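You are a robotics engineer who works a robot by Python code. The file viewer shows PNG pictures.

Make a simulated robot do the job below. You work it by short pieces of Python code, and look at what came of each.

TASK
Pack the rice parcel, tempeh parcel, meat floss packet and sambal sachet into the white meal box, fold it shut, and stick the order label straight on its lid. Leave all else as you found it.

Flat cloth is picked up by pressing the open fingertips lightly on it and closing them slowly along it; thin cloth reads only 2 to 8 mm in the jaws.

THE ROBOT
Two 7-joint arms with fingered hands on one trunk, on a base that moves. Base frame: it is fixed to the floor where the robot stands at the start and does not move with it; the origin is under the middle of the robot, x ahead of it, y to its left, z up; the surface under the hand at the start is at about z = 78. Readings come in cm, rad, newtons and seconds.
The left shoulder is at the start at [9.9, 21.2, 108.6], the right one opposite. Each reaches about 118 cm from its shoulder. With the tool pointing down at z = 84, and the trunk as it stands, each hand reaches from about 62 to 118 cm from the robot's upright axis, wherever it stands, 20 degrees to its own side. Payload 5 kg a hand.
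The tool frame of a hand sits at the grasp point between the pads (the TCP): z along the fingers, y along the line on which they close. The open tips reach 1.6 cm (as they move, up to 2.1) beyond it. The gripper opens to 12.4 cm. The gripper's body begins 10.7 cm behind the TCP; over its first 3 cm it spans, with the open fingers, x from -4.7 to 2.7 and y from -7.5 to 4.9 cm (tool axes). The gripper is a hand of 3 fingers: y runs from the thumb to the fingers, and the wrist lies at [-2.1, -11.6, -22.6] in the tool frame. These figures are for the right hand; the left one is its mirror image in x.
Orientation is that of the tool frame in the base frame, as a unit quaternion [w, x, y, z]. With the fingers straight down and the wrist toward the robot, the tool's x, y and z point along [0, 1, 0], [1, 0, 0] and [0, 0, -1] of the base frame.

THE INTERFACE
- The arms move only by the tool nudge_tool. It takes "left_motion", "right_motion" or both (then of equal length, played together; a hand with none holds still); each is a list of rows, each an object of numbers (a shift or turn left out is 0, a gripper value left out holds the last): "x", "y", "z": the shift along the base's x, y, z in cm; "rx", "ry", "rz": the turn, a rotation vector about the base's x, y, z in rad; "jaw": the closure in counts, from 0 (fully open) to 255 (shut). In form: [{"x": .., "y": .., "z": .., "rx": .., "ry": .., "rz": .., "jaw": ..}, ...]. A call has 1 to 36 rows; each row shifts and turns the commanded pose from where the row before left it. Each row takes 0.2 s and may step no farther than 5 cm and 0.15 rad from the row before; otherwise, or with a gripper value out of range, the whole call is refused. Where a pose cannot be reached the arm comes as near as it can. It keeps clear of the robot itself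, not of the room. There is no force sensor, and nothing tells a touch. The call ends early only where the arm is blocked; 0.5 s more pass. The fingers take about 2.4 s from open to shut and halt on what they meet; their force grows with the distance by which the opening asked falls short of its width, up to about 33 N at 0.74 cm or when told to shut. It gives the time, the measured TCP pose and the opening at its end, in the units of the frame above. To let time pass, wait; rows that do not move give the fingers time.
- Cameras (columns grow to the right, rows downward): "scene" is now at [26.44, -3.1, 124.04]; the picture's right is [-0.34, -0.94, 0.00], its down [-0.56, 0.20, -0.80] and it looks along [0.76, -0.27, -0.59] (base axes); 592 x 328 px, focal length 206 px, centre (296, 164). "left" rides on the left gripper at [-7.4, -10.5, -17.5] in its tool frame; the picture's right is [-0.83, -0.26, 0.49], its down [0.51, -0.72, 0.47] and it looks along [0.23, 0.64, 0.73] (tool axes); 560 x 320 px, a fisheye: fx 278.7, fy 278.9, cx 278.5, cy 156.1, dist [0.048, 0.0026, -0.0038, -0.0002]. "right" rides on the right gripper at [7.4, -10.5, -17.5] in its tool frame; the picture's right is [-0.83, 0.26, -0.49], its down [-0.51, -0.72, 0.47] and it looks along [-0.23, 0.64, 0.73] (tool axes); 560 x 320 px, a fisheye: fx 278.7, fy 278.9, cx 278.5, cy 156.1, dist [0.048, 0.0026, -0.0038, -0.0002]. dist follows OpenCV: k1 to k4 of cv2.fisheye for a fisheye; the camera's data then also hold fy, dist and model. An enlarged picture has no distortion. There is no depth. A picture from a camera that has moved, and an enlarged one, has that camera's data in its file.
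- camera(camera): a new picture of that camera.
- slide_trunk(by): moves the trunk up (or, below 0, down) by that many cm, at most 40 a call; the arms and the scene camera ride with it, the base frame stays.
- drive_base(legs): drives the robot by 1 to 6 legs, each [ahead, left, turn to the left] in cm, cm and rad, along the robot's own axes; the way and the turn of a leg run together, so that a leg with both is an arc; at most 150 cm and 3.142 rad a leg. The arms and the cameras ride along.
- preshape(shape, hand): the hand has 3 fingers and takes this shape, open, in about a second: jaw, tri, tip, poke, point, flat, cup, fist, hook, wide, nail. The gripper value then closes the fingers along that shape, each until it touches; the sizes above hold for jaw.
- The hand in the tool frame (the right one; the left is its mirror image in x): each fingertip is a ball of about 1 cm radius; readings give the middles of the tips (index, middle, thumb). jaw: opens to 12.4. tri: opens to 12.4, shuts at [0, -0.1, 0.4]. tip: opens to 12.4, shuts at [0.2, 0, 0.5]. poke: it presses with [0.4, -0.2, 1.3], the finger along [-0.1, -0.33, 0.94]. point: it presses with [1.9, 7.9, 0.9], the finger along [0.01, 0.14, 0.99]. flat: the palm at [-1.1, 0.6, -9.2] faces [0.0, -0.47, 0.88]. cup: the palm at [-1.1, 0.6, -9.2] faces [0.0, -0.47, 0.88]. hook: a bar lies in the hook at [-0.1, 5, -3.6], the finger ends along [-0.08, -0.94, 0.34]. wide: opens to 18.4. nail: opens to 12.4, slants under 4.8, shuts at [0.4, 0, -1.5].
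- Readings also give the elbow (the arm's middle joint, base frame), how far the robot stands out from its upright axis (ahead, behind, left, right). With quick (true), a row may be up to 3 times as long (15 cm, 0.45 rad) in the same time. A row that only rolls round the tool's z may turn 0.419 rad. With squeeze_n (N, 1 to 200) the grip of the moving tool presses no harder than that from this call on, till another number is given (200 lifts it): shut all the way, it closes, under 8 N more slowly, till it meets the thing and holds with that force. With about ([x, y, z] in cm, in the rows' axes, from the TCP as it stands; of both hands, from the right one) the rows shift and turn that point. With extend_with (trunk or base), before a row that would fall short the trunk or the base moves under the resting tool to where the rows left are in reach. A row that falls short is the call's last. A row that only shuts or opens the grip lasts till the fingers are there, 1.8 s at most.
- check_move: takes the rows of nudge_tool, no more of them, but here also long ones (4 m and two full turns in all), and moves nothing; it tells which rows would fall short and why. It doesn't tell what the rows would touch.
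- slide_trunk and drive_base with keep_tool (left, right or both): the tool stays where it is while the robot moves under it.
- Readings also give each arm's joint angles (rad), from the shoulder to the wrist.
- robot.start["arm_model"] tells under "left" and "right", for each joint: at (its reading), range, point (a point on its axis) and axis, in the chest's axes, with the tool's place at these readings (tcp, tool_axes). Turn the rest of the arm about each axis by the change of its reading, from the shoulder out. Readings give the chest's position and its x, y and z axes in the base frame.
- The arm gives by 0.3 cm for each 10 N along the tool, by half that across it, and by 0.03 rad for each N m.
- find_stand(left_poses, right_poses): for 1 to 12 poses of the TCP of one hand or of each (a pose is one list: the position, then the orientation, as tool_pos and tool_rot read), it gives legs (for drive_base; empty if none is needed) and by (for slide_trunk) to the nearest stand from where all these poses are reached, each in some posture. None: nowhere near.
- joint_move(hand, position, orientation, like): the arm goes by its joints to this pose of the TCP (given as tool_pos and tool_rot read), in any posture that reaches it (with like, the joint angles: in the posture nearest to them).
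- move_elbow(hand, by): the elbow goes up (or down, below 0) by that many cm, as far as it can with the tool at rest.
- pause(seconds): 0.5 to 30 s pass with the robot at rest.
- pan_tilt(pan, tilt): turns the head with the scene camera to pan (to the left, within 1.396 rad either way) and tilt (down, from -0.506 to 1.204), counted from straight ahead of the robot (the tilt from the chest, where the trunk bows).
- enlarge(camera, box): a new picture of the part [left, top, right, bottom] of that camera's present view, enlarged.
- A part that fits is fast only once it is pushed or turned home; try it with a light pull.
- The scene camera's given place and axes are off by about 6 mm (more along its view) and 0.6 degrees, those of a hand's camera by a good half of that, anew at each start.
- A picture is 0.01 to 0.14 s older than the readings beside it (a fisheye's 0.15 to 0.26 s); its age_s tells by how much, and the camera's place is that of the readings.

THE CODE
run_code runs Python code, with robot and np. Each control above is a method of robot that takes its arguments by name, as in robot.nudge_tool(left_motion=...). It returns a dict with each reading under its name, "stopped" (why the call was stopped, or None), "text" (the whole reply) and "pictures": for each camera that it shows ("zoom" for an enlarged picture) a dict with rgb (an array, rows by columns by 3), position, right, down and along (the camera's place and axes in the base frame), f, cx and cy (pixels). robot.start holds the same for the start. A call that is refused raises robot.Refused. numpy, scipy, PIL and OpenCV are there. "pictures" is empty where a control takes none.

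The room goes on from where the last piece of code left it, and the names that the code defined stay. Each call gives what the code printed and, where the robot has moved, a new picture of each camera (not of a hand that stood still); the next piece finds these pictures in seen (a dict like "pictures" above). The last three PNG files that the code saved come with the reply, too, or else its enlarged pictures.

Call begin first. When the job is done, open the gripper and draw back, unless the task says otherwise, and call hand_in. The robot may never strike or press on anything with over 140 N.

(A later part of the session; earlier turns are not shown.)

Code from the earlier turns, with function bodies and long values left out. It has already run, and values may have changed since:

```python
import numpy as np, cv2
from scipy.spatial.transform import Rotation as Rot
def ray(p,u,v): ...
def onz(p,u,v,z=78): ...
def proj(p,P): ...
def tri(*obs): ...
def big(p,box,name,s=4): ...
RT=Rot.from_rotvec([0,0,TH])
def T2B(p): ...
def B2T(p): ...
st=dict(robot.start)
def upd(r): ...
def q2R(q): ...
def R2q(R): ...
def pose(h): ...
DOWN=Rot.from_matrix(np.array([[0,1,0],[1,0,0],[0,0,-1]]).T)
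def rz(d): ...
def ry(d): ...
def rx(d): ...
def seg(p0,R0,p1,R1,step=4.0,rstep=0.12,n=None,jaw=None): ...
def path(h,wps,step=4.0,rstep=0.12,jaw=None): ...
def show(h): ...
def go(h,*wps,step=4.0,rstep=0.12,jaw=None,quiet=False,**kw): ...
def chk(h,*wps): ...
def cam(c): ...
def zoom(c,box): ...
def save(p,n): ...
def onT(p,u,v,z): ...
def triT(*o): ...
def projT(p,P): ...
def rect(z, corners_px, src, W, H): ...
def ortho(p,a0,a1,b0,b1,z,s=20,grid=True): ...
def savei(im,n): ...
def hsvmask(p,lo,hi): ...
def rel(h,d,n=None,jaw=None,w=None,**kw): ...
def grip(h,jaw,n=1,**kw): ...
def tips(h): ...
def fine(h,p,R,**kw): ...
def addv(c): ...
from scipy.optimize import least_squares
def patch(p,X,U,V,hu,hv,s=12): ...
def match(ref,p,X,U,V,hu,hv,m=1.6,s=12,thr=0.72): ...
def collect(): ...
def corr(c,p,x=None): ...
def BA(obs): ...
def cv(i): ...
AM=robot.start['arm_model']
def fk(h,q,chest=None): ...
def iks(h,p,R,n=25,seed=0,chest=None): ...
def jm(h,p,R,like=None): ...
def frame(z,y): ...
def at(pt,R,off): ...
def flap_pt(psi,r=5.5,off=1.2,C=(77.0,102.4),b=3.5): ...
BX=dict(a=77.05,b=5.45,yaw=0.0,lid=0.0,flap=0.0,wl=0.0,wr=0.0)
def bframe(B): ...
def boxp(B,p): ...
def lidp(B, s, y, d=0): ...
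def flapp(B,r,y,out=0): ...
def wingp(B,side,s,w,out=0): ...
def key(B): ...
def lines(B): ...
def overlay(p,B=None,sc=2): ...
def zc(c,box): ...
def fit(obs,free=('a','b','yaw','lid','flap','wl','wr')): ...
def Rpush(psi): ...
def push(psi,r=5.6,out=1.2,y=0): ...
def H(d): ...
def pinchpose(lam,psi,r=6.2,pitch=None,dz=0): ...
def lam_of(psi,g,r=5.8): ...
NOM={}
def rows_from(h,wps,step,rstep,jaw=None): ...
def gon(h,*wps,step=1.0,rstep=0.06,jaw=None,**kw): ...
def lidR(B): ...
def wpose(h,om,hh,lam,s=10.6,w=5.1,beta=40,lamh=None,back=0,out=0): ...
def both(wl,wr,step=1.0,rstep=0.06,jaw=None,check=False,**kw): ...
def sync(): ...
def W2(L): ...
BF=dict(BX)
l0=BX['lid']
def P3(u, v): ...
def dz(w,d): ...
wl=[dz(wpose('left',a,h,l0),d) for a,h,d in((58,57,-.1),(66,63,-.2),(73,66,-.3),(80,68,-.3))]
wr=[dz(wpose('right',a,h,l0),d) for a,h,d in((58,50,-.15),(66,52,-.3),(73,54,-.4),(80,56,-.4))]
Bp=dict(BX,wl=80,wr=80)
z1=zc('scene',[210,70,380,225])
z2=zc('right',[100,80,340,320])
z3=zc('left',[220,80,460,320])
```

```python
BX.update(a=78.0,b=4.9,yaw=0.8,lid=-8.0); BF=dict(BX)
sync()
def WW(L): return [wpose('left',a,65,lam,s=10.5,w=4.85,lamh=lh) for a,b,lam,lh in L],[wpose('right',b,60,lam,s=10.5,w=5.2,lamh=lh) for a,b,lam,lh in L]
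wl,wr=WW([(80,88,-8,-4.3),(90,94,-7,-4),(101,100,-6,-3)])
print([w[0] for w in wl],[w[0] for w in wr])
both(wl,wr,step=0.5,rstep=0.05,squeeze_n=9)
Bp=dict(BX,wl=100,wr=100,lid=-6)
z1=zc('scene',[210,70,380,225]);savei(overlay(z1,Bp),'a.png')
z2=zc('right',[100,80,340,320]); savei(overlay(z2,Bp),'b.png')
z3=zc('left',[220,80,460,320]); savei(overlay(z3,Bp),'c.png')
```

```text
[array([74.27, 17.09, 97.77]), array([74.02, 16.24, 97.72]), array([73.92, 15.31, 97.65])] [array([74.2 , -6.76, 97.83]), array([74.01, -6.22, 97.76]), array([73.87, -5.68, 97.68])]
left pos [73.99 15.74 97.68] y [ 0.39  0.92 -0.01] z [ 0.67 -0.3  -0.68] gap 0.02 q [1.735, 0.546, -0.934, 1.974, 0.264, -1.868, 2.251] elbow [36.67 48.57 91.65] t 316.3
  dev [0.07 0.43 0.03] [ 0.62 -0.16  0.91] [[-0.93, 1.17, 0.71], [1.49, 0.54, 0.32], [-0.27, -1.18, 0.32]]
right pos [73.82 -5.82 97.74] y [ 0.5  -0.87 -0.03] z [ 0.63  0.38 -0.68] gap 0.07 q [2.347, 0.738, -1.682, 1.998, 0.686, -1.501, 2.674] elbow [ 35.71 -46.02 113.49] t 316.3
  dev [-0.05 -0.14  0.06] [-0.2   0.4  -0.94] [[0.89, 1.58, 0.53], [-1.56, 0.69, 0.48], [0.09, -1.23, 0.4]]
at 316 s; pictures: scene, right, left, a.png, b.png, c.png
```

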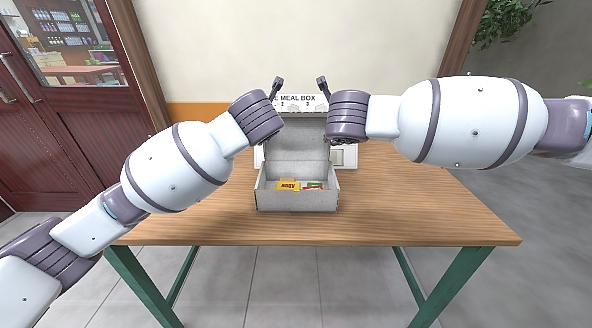

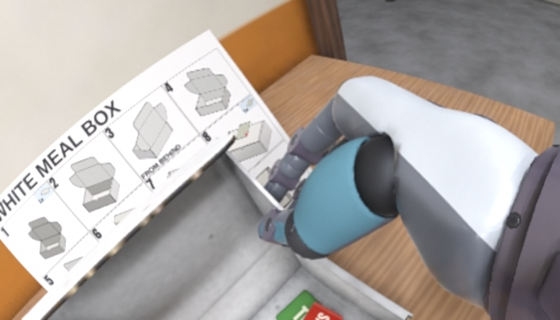

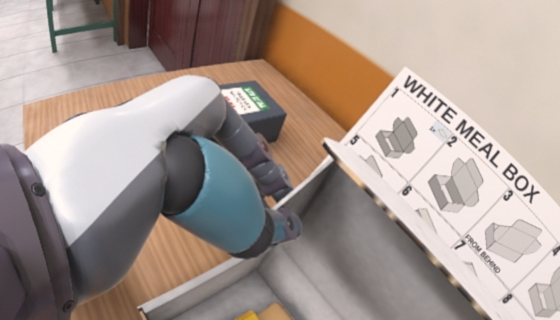

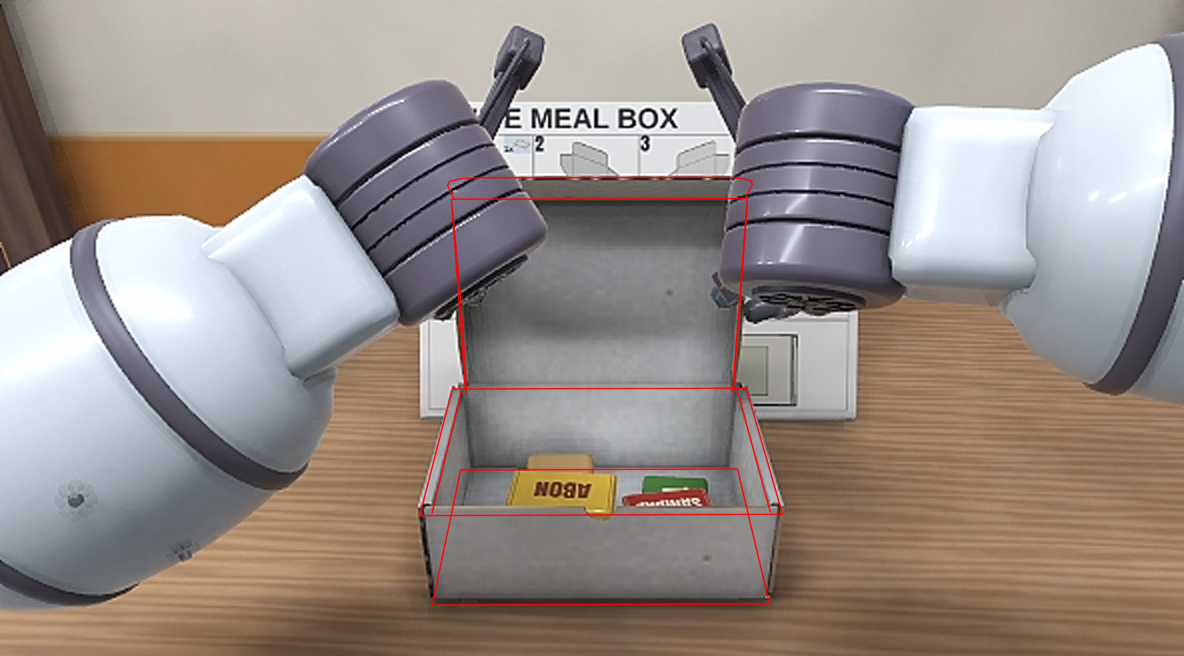

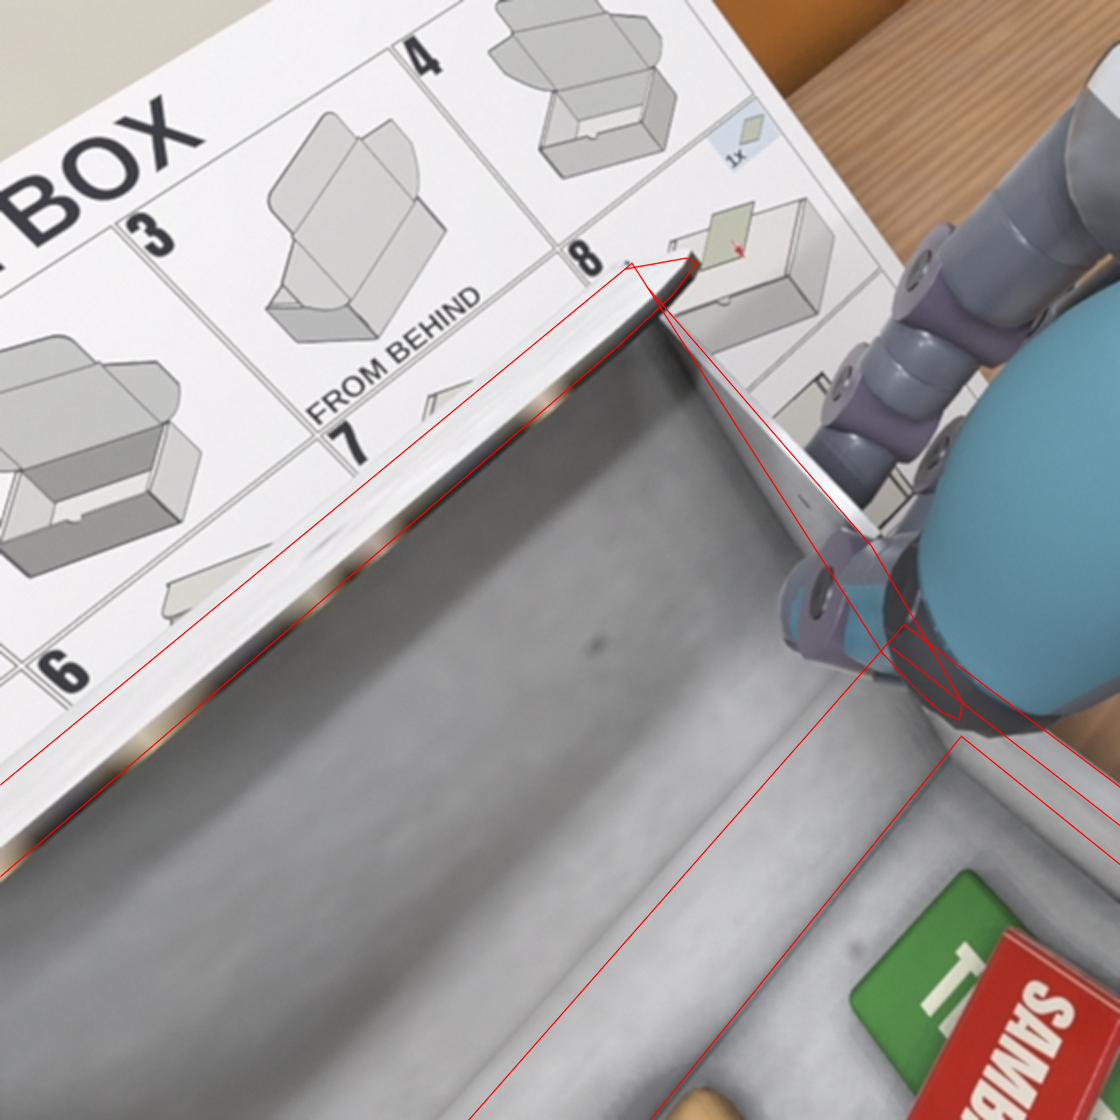

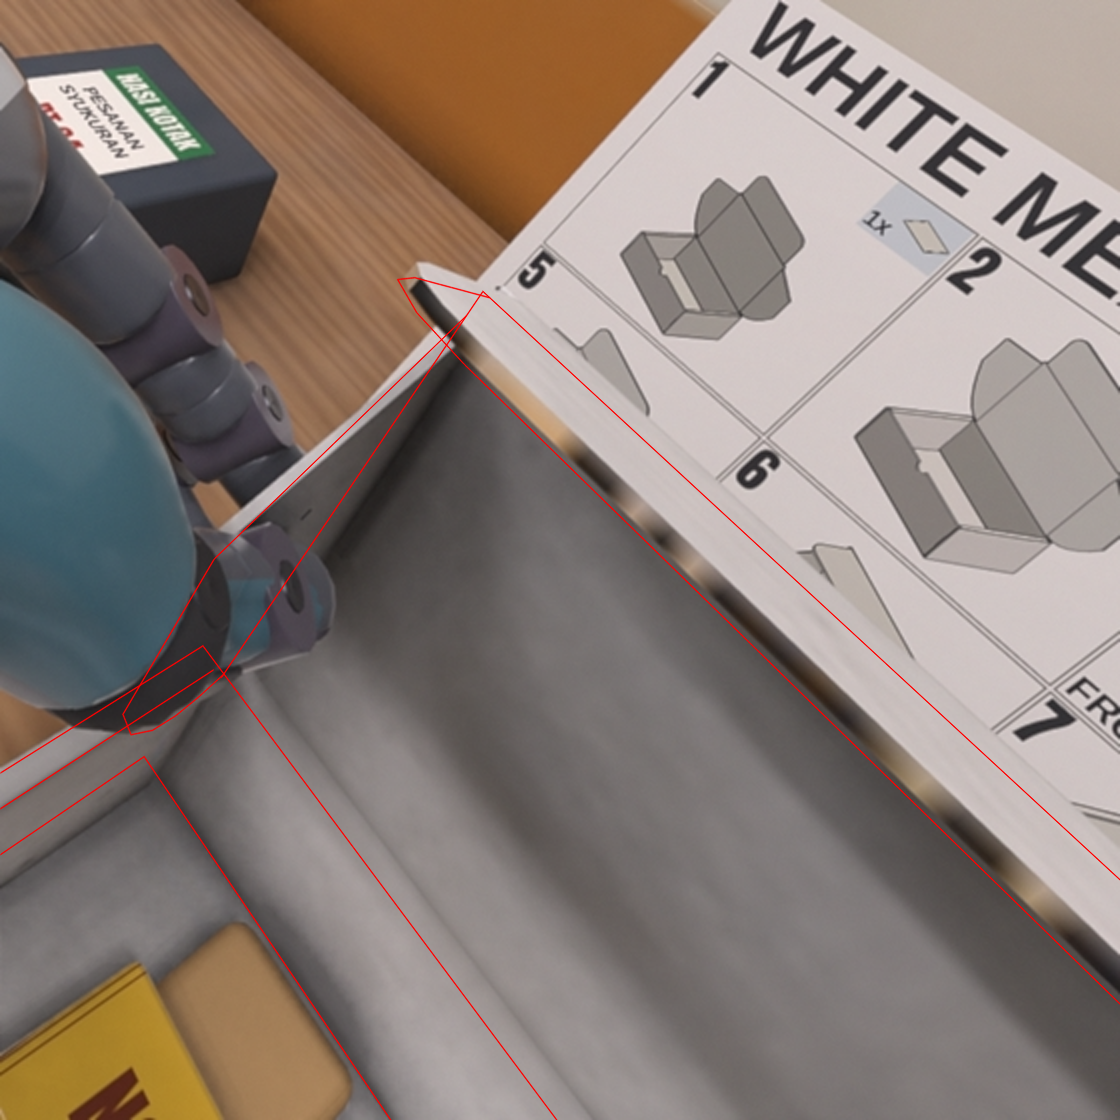

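```python
wl,wr=WW([(100,100,l,l-np.interp(l,[-6,42],[-3,8])) for l in (0,6,12,18,24,30,36,42)])
both(wl,wr,step=0.7,rstep=0.05,check=True)
both(wl[:4],wr[:4],step=0.7,rstep=0.05)
Bp=dict(BX,wl=100,wr=100,lid=18)
z1=zc('scene',[210,70,380,225]);savei(overlay(z1,Bp),'a.png')
```

```text
every row is in reach
left fingertips at the last pose, as now bent (base frame): [[69.8, -5.6, 91.7], [69.2, -5.2, 89.3], [68.1, -7.2, 90.6]]
right fingertips at the last pose, as now bent (base frame): [[63.0, -26.6, 91.7], [62.5, -26.6, 89.1], [62.3, -24.3, 90.2]]
left pos [69.73 15.54 95.04] y [0.39 0.91 0.12] z [ 0.85 -0.3  -0.44] gap 0.02 q [1.611, 0.642, -1.063, 2.157, -0.094, -1.745, 2.445] elbow [31.99 52.24 87.87] t 318.5
  dev [ 0.04  0.2  -0.07] [0.43 0.18 0.53] [[-0.88, 1.31, 0.76], [1.49, 0.54, 0.32], [-0.14, -1.27, 0.4]]
right pos [69.68 -5.83 95.  ] y [ 0.49 -0.86  0.13] z [ 0.81  0.39 -0.44] gap 0.0 q [2.122, 0.798, -1.651, 2.187, 0.159, -1.595, 2.834] elbow [ 34.11 -48.02 105.25] t 318.5
  dev [ 0.01 -0.09 -0.  ] [ 0.14  0.13 -0.26] [[0.89, 1.58, 0.53], [-1.46, 0.82, 0.61], [-0.03, -1.28, 0.41]]
at 319 s; pictures: scene, right, left, a.png
```

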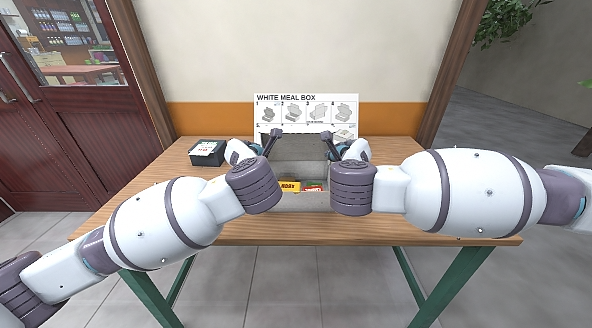

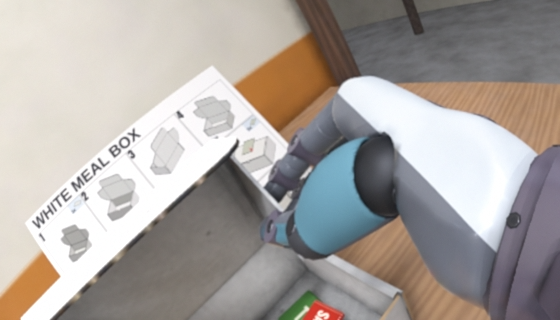

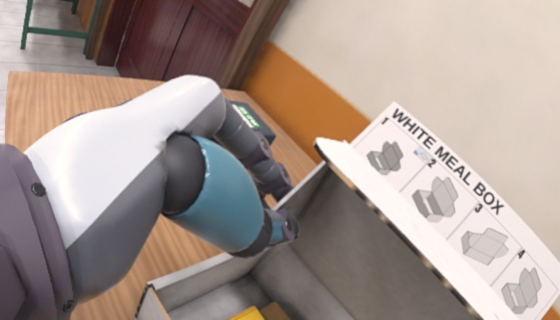

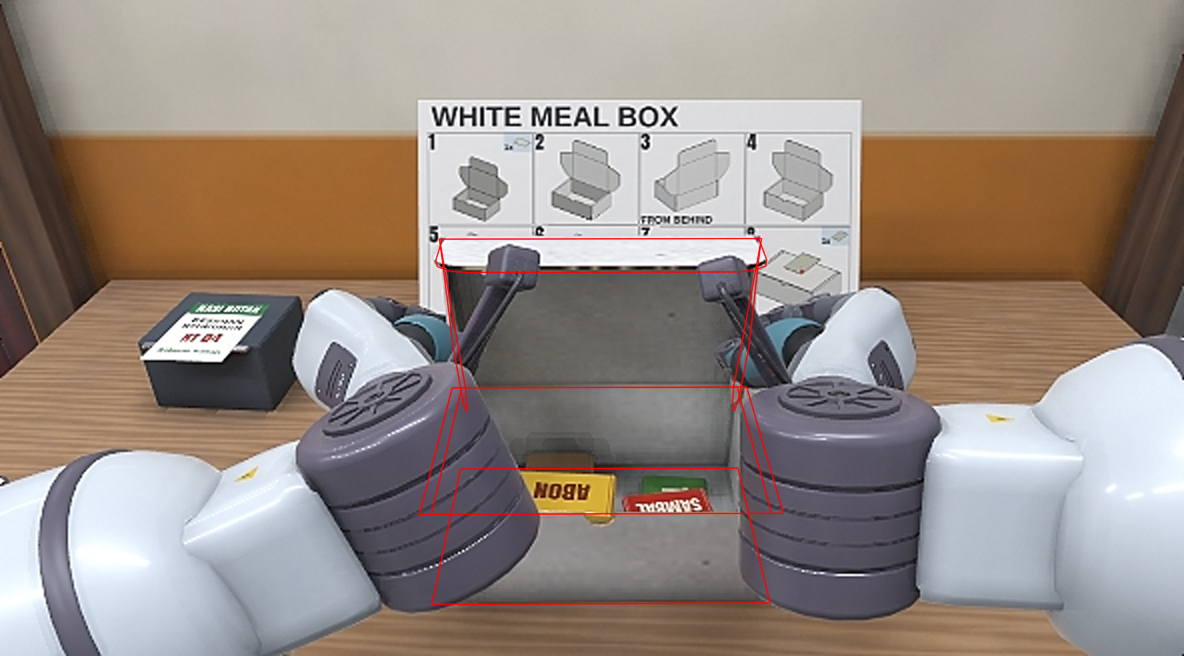

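```python
both(wl[4:],wr[4:],step=0.7,rstep=0.05)
Bp=dict(BX,wl=100,wr=100,lid=42)
z1=zc('scene',[210,70,380,225]);savei(overlay(z1,Bp),'a.png')
```

```text
left pos [66.75 15.66 90.93] y [0.33 0.91 0.24] z [ 0.94 -0.3  -0.15] gap 0.02 q [1.47, 0.689, -1.208, 2.164, -0.572, -1.628, 2.676] elbow [27.83 53.78 83.55] t 320.5
  dev [-0.1   0.36 -0.14] [0.29 0.19 0.79] [[-0.88, 1.31, 0.76], [1.49, 0.54, 0.32], [-0.02, -1.41, 0.38]]
right pos [66.68 -5.65 90.8 ] y [ 0.42 -0.86  0.28] z [ 0.91  0.39 -0.16] gap 0.0 q [1.752, 0.798, -1.534, 2.19, -0.454, -1.614, 2.866] elbow [ 30.95 -47.97  93.04] t 320.5
  dev [-0.23  0.13 -0.05] [ 0.15  0.25 -0.37] [[0.86, 1.64, 0.65], [-1.47, 0.73, 0.57], [-0.08, -1.44, 0.45]]
at 321 s; pictures: scene, right, left, a.png
```

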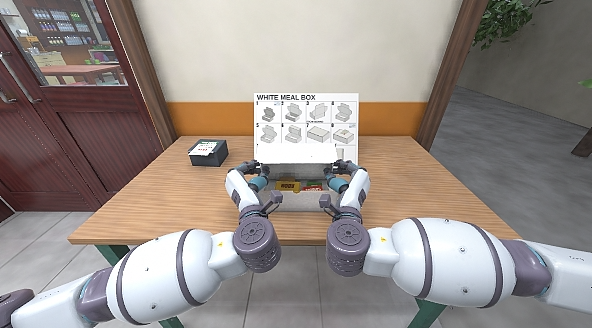

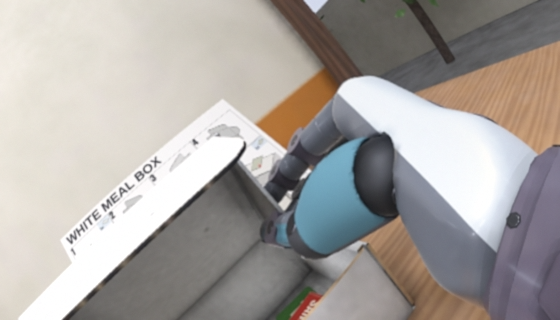

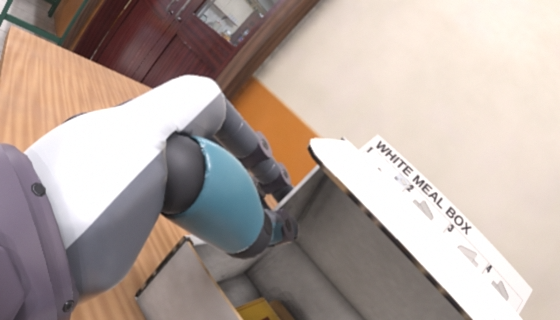

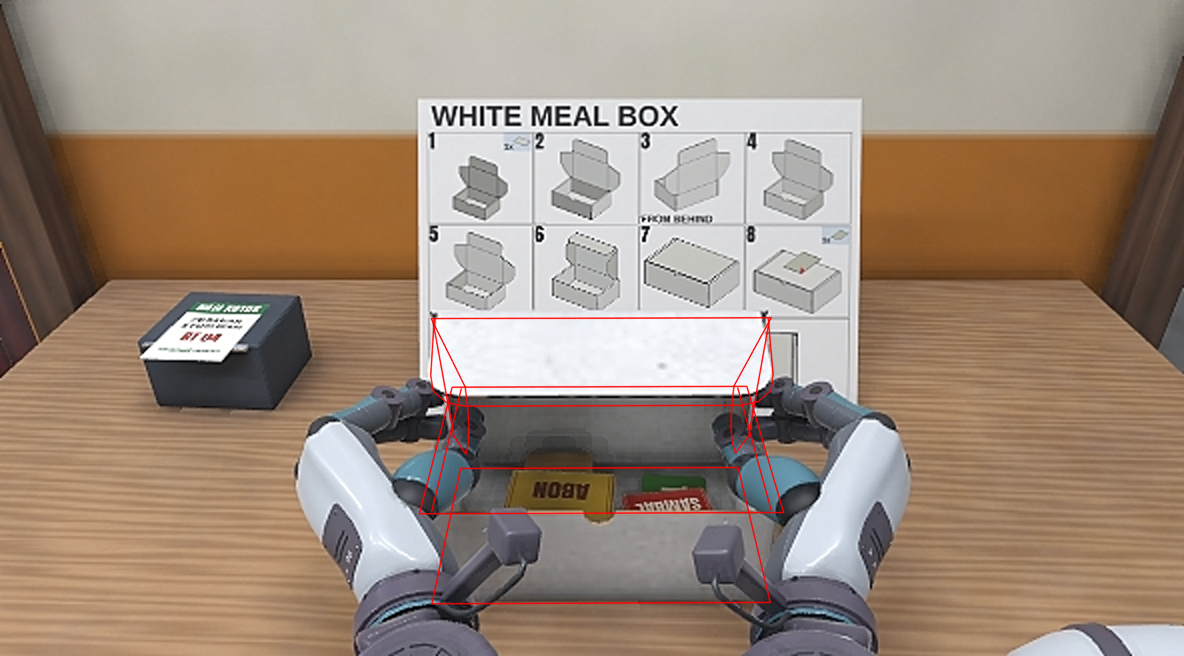

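```python
r=upd(robot.nudge_tool(left_motion=[dict(jaw=185)]*3,right_motion=[dict(jaw=185)]*3,squeeze_n=20))
print(st['left_finger_gap'],st['right_finger_gap'])
z1=zc('scene',[210,70,380,225]);savei(overlay(z1,Bp),'a.png')
(pl,Rl),(pr,Rr)=NOM['left'],NOM['right']
both([(pl+[-5,1,1],Rl),(pl+[-10,3,2],Rl)],[(pr+[-5,-1,1],Rr),(pr+[-10,-3,2],Rr)],step=1.2)
z1=zc('scene',[210,70,380,225]);savei(overlay(z1,Bp),'b.png')
```

```text
3.43 3.55
left pos [57.07 18.17 92.83] y [0.34 0.91 0.24] z [ 0.94 -0.31 -0.16] gap 3.44 q [1.295, 0.771, -1.101, 2.419, -0.651, -1.693, 2.555] elbow [21.68 56.84 80.69] t 325.6
  dev [ 0.21 -0.13 -0.24] [0.68 0.46 0.01] [[-0.89, 2.76, 0.5], [1.46, 2.71, 0.46], [-0.01, -2.85, 0.27]]
right pos [56.95 -8.34 92.43] y [ 0.44 -0.85  0.28] z [ 0.9   0.4  -0.18] gap 3.36 q [1.457, 0.895, -1.285, 2.442, -0.569, -1.635, 2.67] elbow [ 23.03 -51.68  87.37] t 325.6
  dev [ 0.04  0.44 -0.42] [-0.47  0.69  0.57] [[0.91, 2.77, 0.52], [-1.58, 2.73, 0.52], [-0.02, -2.81, 0.35]]
at 326 s; pictures: scene, right, left, a.png, b.png
```

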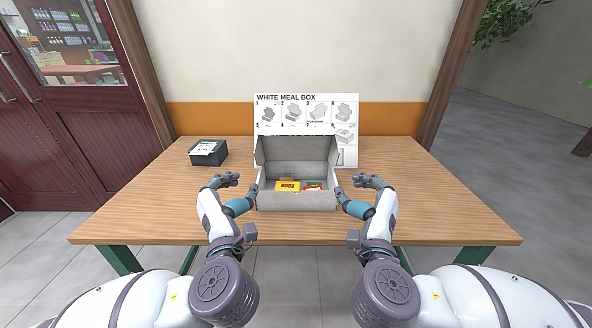

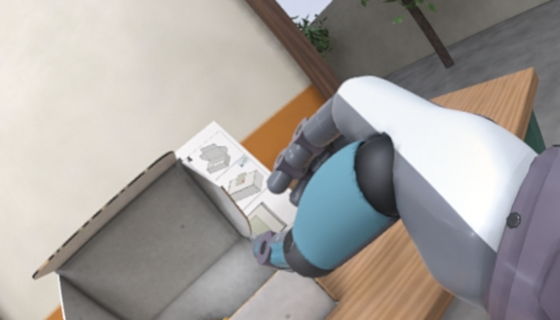

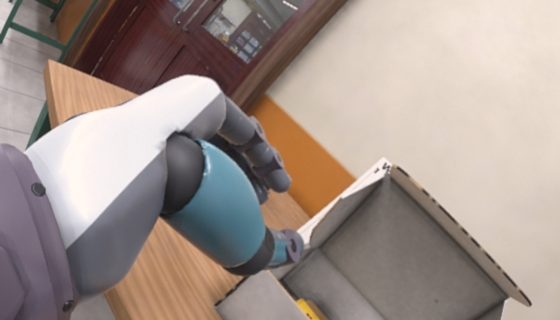

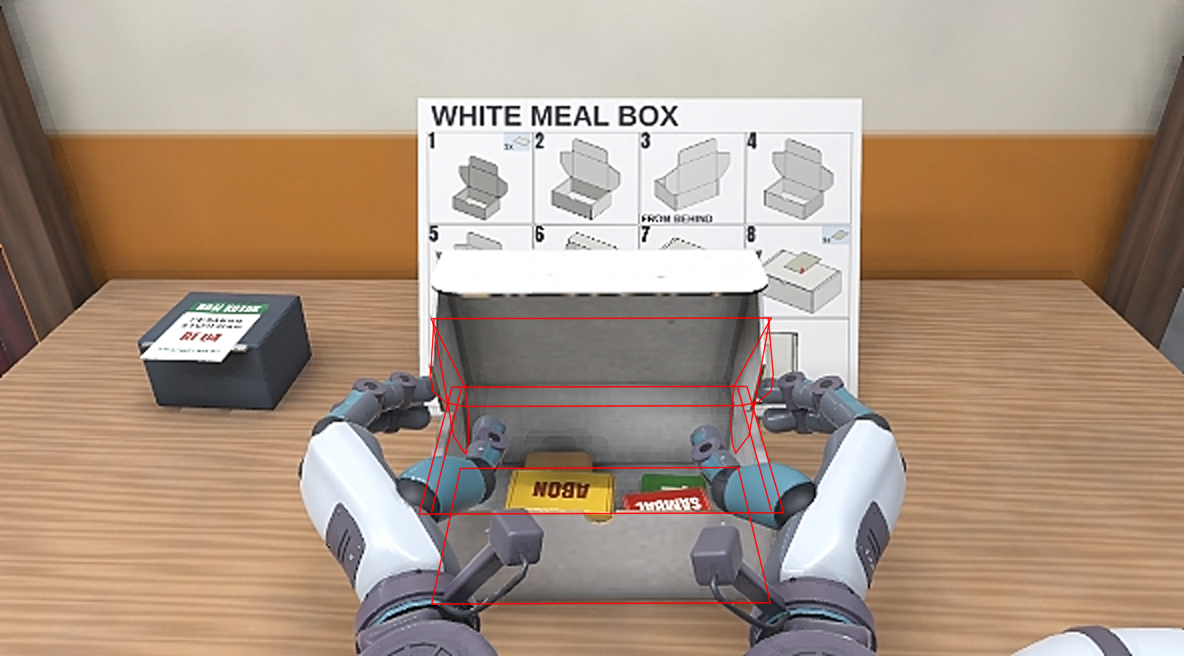

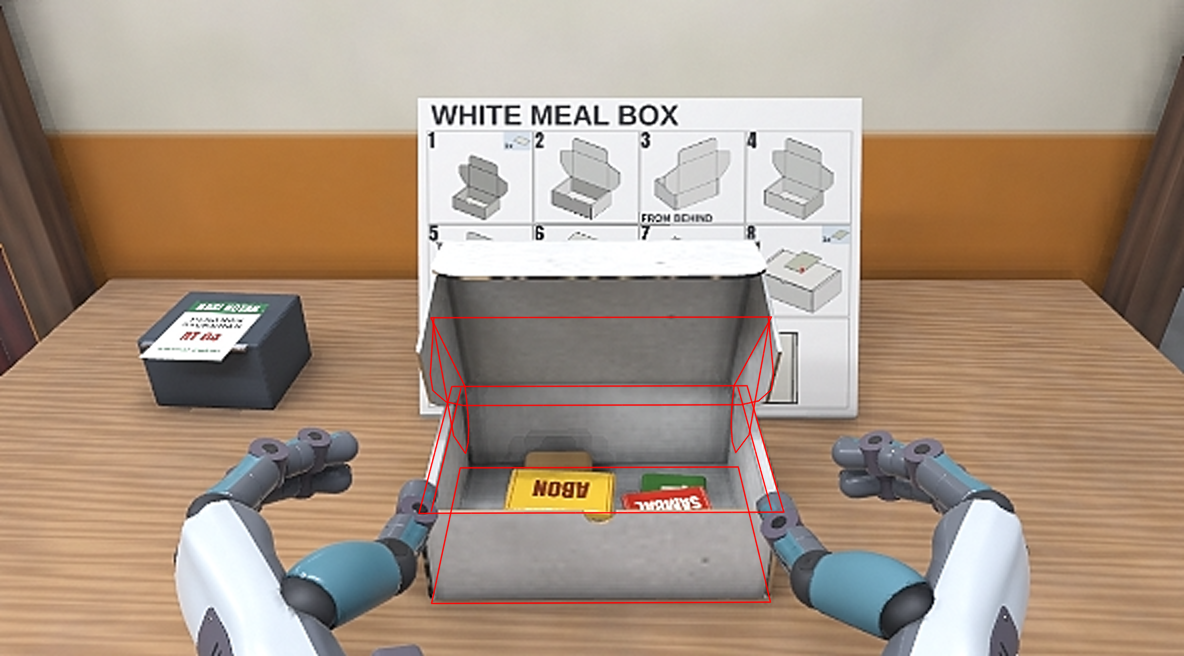

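```python
save(zoom('scene',[245,130,350,200]),'a.png')
z2=zc('right',[130,130,320,320]); save(z2,'b.png')
z3=zc('left',[240,130,430,320]); save(z3,'c.png')
BX.update(lid=20,wl=80,wr=80)
fit([(z1,H(dict(FLt=(425,513),FRt=(777,511),hR=(745,389),hL=(458,390),notch=(599,521),lidTR=(760,243),lidTL=(439,243),wLtip=(417,348),wRtip=(781,349),fTL=(452,276),fTR=(748,275))))])
```

```text
{'a': 77.9, 'b': 4.8, 'yaw': 0.4, 'lid': 19.5, 'flap': 64.9, 'wl': 81.5, 'wr': 82.9} res [-4  0  3  1  0 -2 -2 -2  1  1  0 -1  1 -1  0  1  0  1  3  0 -2  0]
at 326 s; pictures: a.png, b.png, c.png
```

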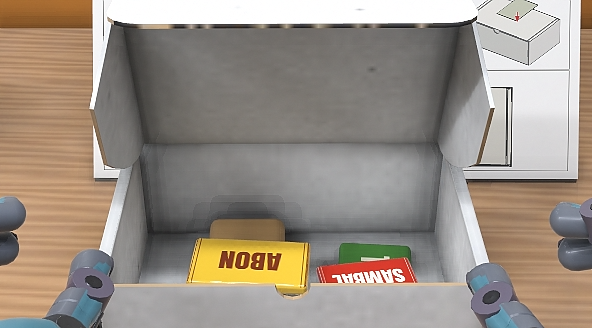

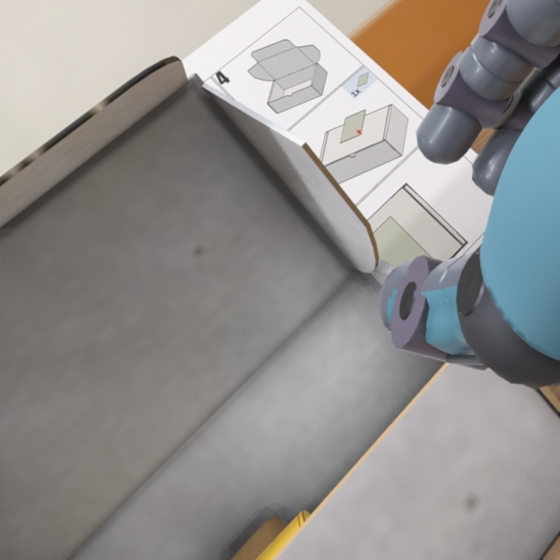

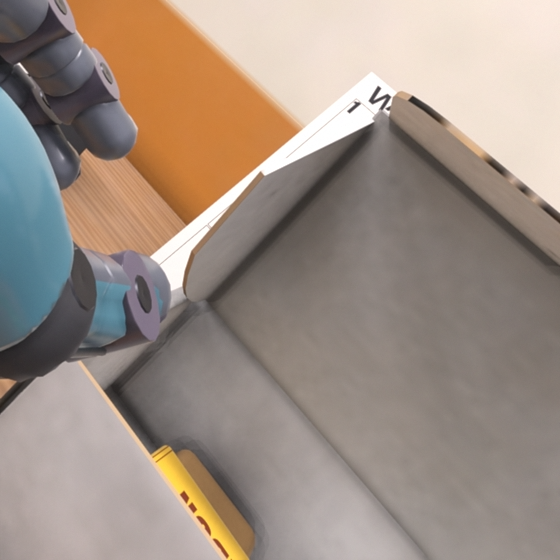

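```python
BF=dict(BX)
Rb=ry(19)*rz(-90)*DOWN
go('right',([56,-16,98],None),([60,-20,106],DOWN),step=3)
go('left',([56,27,99],None),([64,36,101],rz(-30)*ry(-20)*DOWN),step=3)
upd(robot.preshape(shape='poke',hand='left')); tipL=np.array(st['left_fingertips'][0]); print(st['left_fingertips'])
chk('left',at([76,34,94],rz(-70)*DOWN,tipL),at([82.5,28,90],Rb,tipL),at([82.5,5,90],Rb,tipL),at([79.5,5,83.3],Rb,tipL))
```

```text
right pos [ 56.4  -13.51  96.16] y [ 0.44 -0.85  0.28] z [ 0.9   0.4  -0.18] gap 3.39 q [1.475, 1.047, -1.208, 2.51, -0.463, -1.567, 2.697] elbow [ 19.07 -55.9   91.88] t 326.7
left pos [56.48 25.44 97.82] y [0.34 0.91 0.24] z [ 0.94 -0.31 -0.16] gap 3.46 q [1.306, 0.967, -0.972, 2.512, -0.473, -1.628, 2.592] elbow [17.84 63.46 86.6 ] t 328.0
[[-0.63, -0.49, 0.26], [1.34, -0.44, -4.99], [-2.35, 0.57, -4.43]]
left hand would fall short: row 4, 5, 6 (row 4: the arm is stretched; short by 2.0 cm and 0.087 rad; another posture of the arm reaches the last pose; with extend_with the robot looks for a place from which the rows are in reach)
left fingertips at the last pose, as now bent (base frame): [[77.2, -19.3, 83.4], [80.5, -20.5, 87.7], [76.8, -20.2, 88.3]]
at 330 s; pictures: scene, right, left
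```

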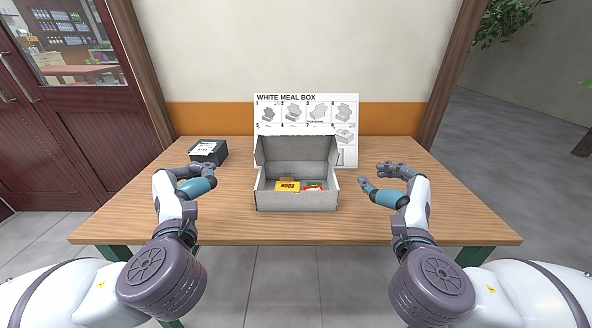

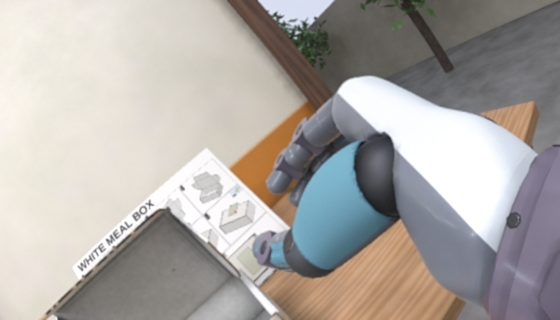

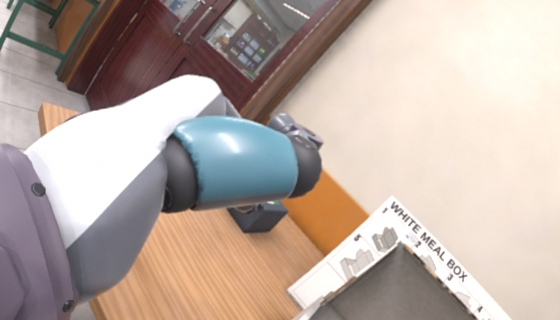

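```python
go('right',([62,-20,100],ry(-30)*rz(-20)*DOWN),([68,-24,104],DOWN),step=3)
go('left',([62,32,100],ry(-30)*rz(20)*DOWN),([68,36,101],rz(-35)*DOWN),step=3)
print(st['left_fingertips'])
def P7(w): return [float(x) for x in T2B(w[0])]+R2q(RT*w[1])
r=robot.find_stand(left_poses=[P7(at([82.5,5,90],Rb,tipL)),P7(at([82.5,28,90],Rb,tipL)),P7(at([79.5,5,83.3],Rb,tipL))],right_poses=[P7(([73,5,104],DOWN)),P7(([65,5,89],ry(-20)*DOWN))])
print(r['text'])
```

```text
right pos [ 57.29 -14.22  96.54] y [ 0.47 -0.82  0.33] z [ 0.88  0.4  -0.27] gap 3.39 q [1.518, 1.077, -1.19, 2.51, -0.354, -1.534, 2.595] elbow [ 18.92 -56.99  93.39] t 330.6
left pos [56.81 25.88 97.91] y [0.35 0.89 0.28] z [ 0.93 -0.31 -0.2 ] gap 0.01 q [1.323, 0.983, -0.967, 2.51, -0.429, -1.616, 2.543] elbow [17.71 64.15 87.54] t 331.3
[[-0.65, -0.79, 0.04], [1.39, -0.34, -5.68], [-2.28, 0.4, -4.36]]
legs: [[22.5, -7.5, 0.0]]
by: 0.0
at 331 s; pictures: scene, right, left
```

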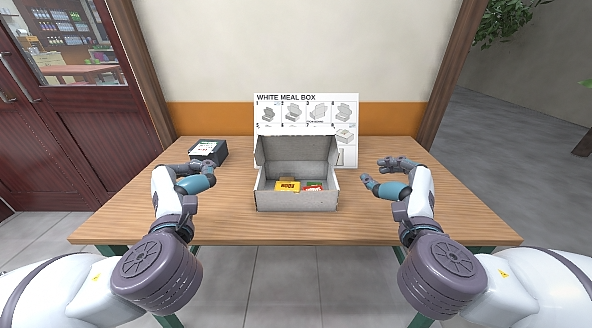

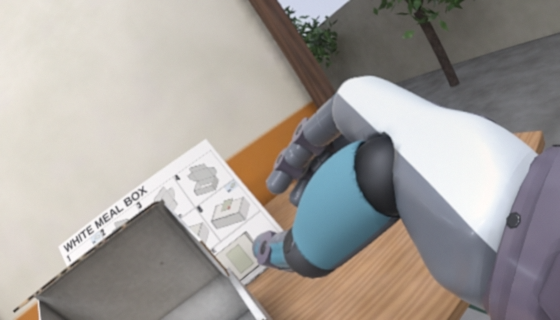

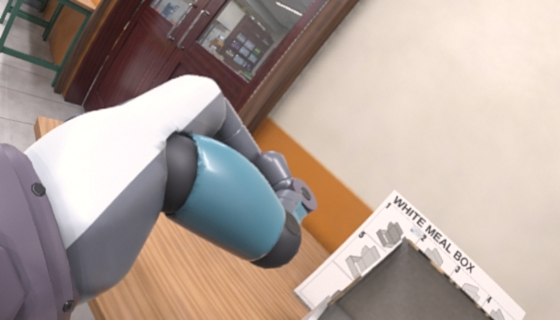

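```python
def go(h,*wps,step=4.0,rstep=0.12,jaw=None,quiet=False,**kw):
    rows=path(h,wps,step,rstep,jaw)
    for i in range(0,len(rows),36):
        r=upd(robot.nudge_tool(**{h+'_motion':rows[i:i+36]},**kw))
        if r.get('stopped') or 'short' in r['text']: print([l for l in r['text'].split('\n') if 'short' in l or 'stop' in l]); break
    if not quiet: show(h)
    return r
go('right',([66,-20,99],None),([69,-22,102],ry(-30)*rz(-20)*DOWN),([68,-24,104],DOWN),step=3)
go('left',([66,31,100],None),([69,33,101],ry(-30)*rz(20)*DOWN),([68,36,101],rz(-35)*DOWN),step=3)
upd(robot.preshape(shape='jaw',hand='left')); upd(robot.preshape(shape='poke',hand='left')); upd(robot.pause(seconds=1))
print(st['left_fingertips'])
```

```text
right pos [ 68.31 -23.94 103.81] y [1.   0.   0.01] z [ 0.01  0.   -1.  ] gap 3.39 q [2.208, 1.004, -1.194, 1.836, 1.203, -1.485, 0.789] elbow [ 27.12 -54.85 110.16] t 336.5
left pos [ 68.01  36.09 101.08] y [ 0.82 -0.57  0.  ] z [ 0.  0. -1.] gap 0.01 q [2.044, 1.031, -1.031, 1.698, 1.525, -1.335, 0.019] elbow [ 24.81  65.28 105.9 ] t 342.0
[[-0.48, 0.06, 0.49], [1.26, -0.39, -5.61], [-0.76, -0.43, -4.86]]
at 346 s; pictures: scene, right, left
```

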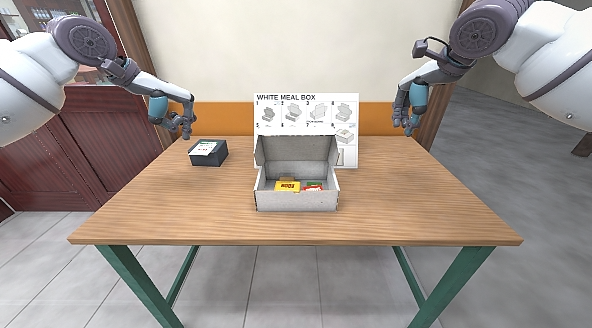

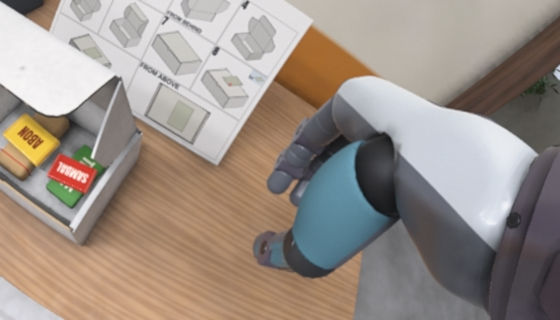

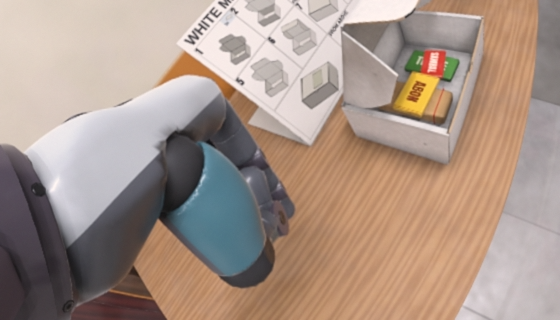

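```python
tipL=np.array(st['left_fingertips'][0])
def ik1(h,p,R,q0,chest=None):
    rg=np.array(AM[h]['range']); mid=rg.mean(1); hw=(rg[:,1]-rg[:,0])/2
    def f(q):
        a,b,_=fk(h,q,chest); return np.concatenate([a-p,(b*R.inv()).as_rotvec()*30,0.3*((q-mid)/hw)**4])
    s=least_squares(f,np.clip(q0,rg[:,0]+.01,rg[:,1]-.01),bounds=(rg[:,0],rg[:,1]),max_nfev=60)
    return round(float(np.linalg.norm(s.fun[:6])),2),round(float(np.min(np.minimum(s.x-rg[:,0],rg[:,1]-s.x))),2),s.x
def chest(da,db=0,dz=0): return (np.array(st['chest position'])+T2B([da,db,dz]),Rot.from_matrix(np.array(st['chest axes']).T))
for da in (0,6,10,14):
    print('da',da)
    for n,w in dict(l1=at([82.5,5,90],Rb,tipL),l2=at([79.5,5,83.3],Rb,tipL),l3=at([82.5,26,90],Rb,tipL)).items(): print(' ',n,*ik1('left',*w,st['left_joint angles'],chest(da)))
    for n,w in dict(r1=([73,5,104],DOWN),r2=([66,5,92],ry(-6)*DOWN),r3=([65,5,89],ry(-20)*DOWN),r4=([63,5,88],DOWN)).items(): print(' ',n,*ik1('right',np.array(w[0],float),w[1],st['right_joint angles'],chest(da)))
```

```text
da 0
  l1 2.1 0.13 [ 2.2  -0.03 -1.21  0.16  1.92 -1.72 -1.2 ]
  l2 0.03 0.27 [ 2.1   0.03 -1.22  0.3   1.92 -1.68 -1.17]
  l3 2.35 0.12 [ 2.22  0.2  -1.43  0.16  2.1  -1.85 -1.39]
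  r1 0.0 0.5 [ 2.39  0.49 -1.44  1.63  1.16 -1.5   1.13]
  r2 0.0 0.54 [ 2.26  0.59 -1.54  1.96  0.9  -1.47  1.4 ]
  r3 0.0 0.41 [ 2.15  0.61 -1.56  2.1   0.53 -1.51  1.53]
  r4 0.0 0.54 [ 2.25  0.59 -1.58  1.98  0.97 -1.46  1.43]
da 6
  l1 0.0 0.38 [ 2.14  0.21 -1.29  0.69  2.04 -1.63 -0.94]
  l2 0.0 0.47 [ 2.03  0.3  -1.28  0.89  2.   -1.53 -0.89]
  l3 0.0 0.25 [ 2.18  0.44 -1.41  0.67  2.15 -1.76 -1.15]
  r1 0.0 0.47 [ 2.42  0.54 -1.47  1.8   1.19 -1.54  1.25]
  r2 0.0 0.41 [ 2.31  0.61 -1.58  2.11  0.92 -1.52  1.52]
  r3 0.0 0.27 [ 2.22  0.63 -1.65  2.24  0.55 -1.58  1.65]
  r4 0.0 0.39 [ 2.29  0.62 -1.62  2.13  0.99 -1.51  1.55]
da 10
  l1 0.0 0.44 [ 2.11  0.33 -1.29  0.95  2.05 -1.56 -0.81]
  l2 0.0 0.52 [ 2.    0.39 -1.28  1.1   2.   -1.48 -0.79]
  l3 0.0 0.32 [ 2.15  0.58 -1.39  0.94  2.17 -1.68 -1.03]
  r1 0.0 0.44 [ 2.45  0.57 -1.48  1.9   1.21 -1.57  1.32]
  r2 0.0 0.31 [ 2.35  0.62 -1.61  2.2   0.94 -1.55  1.6 ]
  r3 0.0 0.18 [ 2.28  0.62 -1.71  2.33  0.57 -1.63  1.74]
  r4 0.0 0.29 [ 2.32  0.62 -1.65  2.22  1.   -1.54  1.63]
da 14
  l1 0.0 0.49 [ 2.08  0.41 -1.27  1.15  2.04 -1.52 -0.71]
  l2 0.0 0.57 [ 1.97  0.46 -1.27  1.28  1.98 -1.44 -0.7 ]
  l3 0.0 0.37 [ 2.13  0.68 -1.37  1.14  2.17 -1.63 -0.95]
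  r1 0.0 0.42 [ 2.48  0.59 -1.48  2.    1.24 -1.59  1.39]
  r2 0.0 0.22 [ 2.38  0.63 -1.64  2.29  0.96 -1.58  1.68]
  r3 0.01 0.09 [ 2.34  0.6  -1.77  2.42  0.59 -1.68  1.84]
  r4 0.0 0.2 [ 2.35  0.62 -1.67  2.31  1.01 -1.56  1.72]
at 346 s; pictures: none, as the robot has not moved
```

```python
r=upd(robot.drive_base(legs=[[8,0,0]])); print(st['robot x, y, heading'])
w=[at([79,34,96],rz(-70)*DOWN,tipL),at([82.5,30,92],Rb,tipL),at([82.5,16,91],Rb,tipL),at([82.5,5,90],Rb,tipL),at([80.5,5,83.3],Rb,tipL)]
chk('left',*w)
go('left',*w[:2],step=3)
z1=zc('scene',[200,70,380,260]); z2=zc('right',[0,40,280,320]); z3=zc('left',[280,0,560,280])
savei(overlay(z1),'a.png');savei(overlay(z2),'b.png');savei(overlay(z3),'c.png')
```

```text
[-1.98, 5.98, -0.303]
every row is in reach
left fingertips at the last pose, as now bent (base frame): [[78.3, -19.8, 83.3], [81.9, -20.4, 88.4], [79.8, -19.8, 88.6]]
left pos [83.18 29.88 92.32] y [-0. -1.  0.] z [-0.33 -0.   -0.94] gap 0.0 q [2.079, 0.494, -1.072, 0.754, 1.908, -1.88, -1.079] elbow [ 49.57  46.16 104.87] t 350.0
at 350 s; pictures: scene, right, left, a.png, b.png, c.png
```

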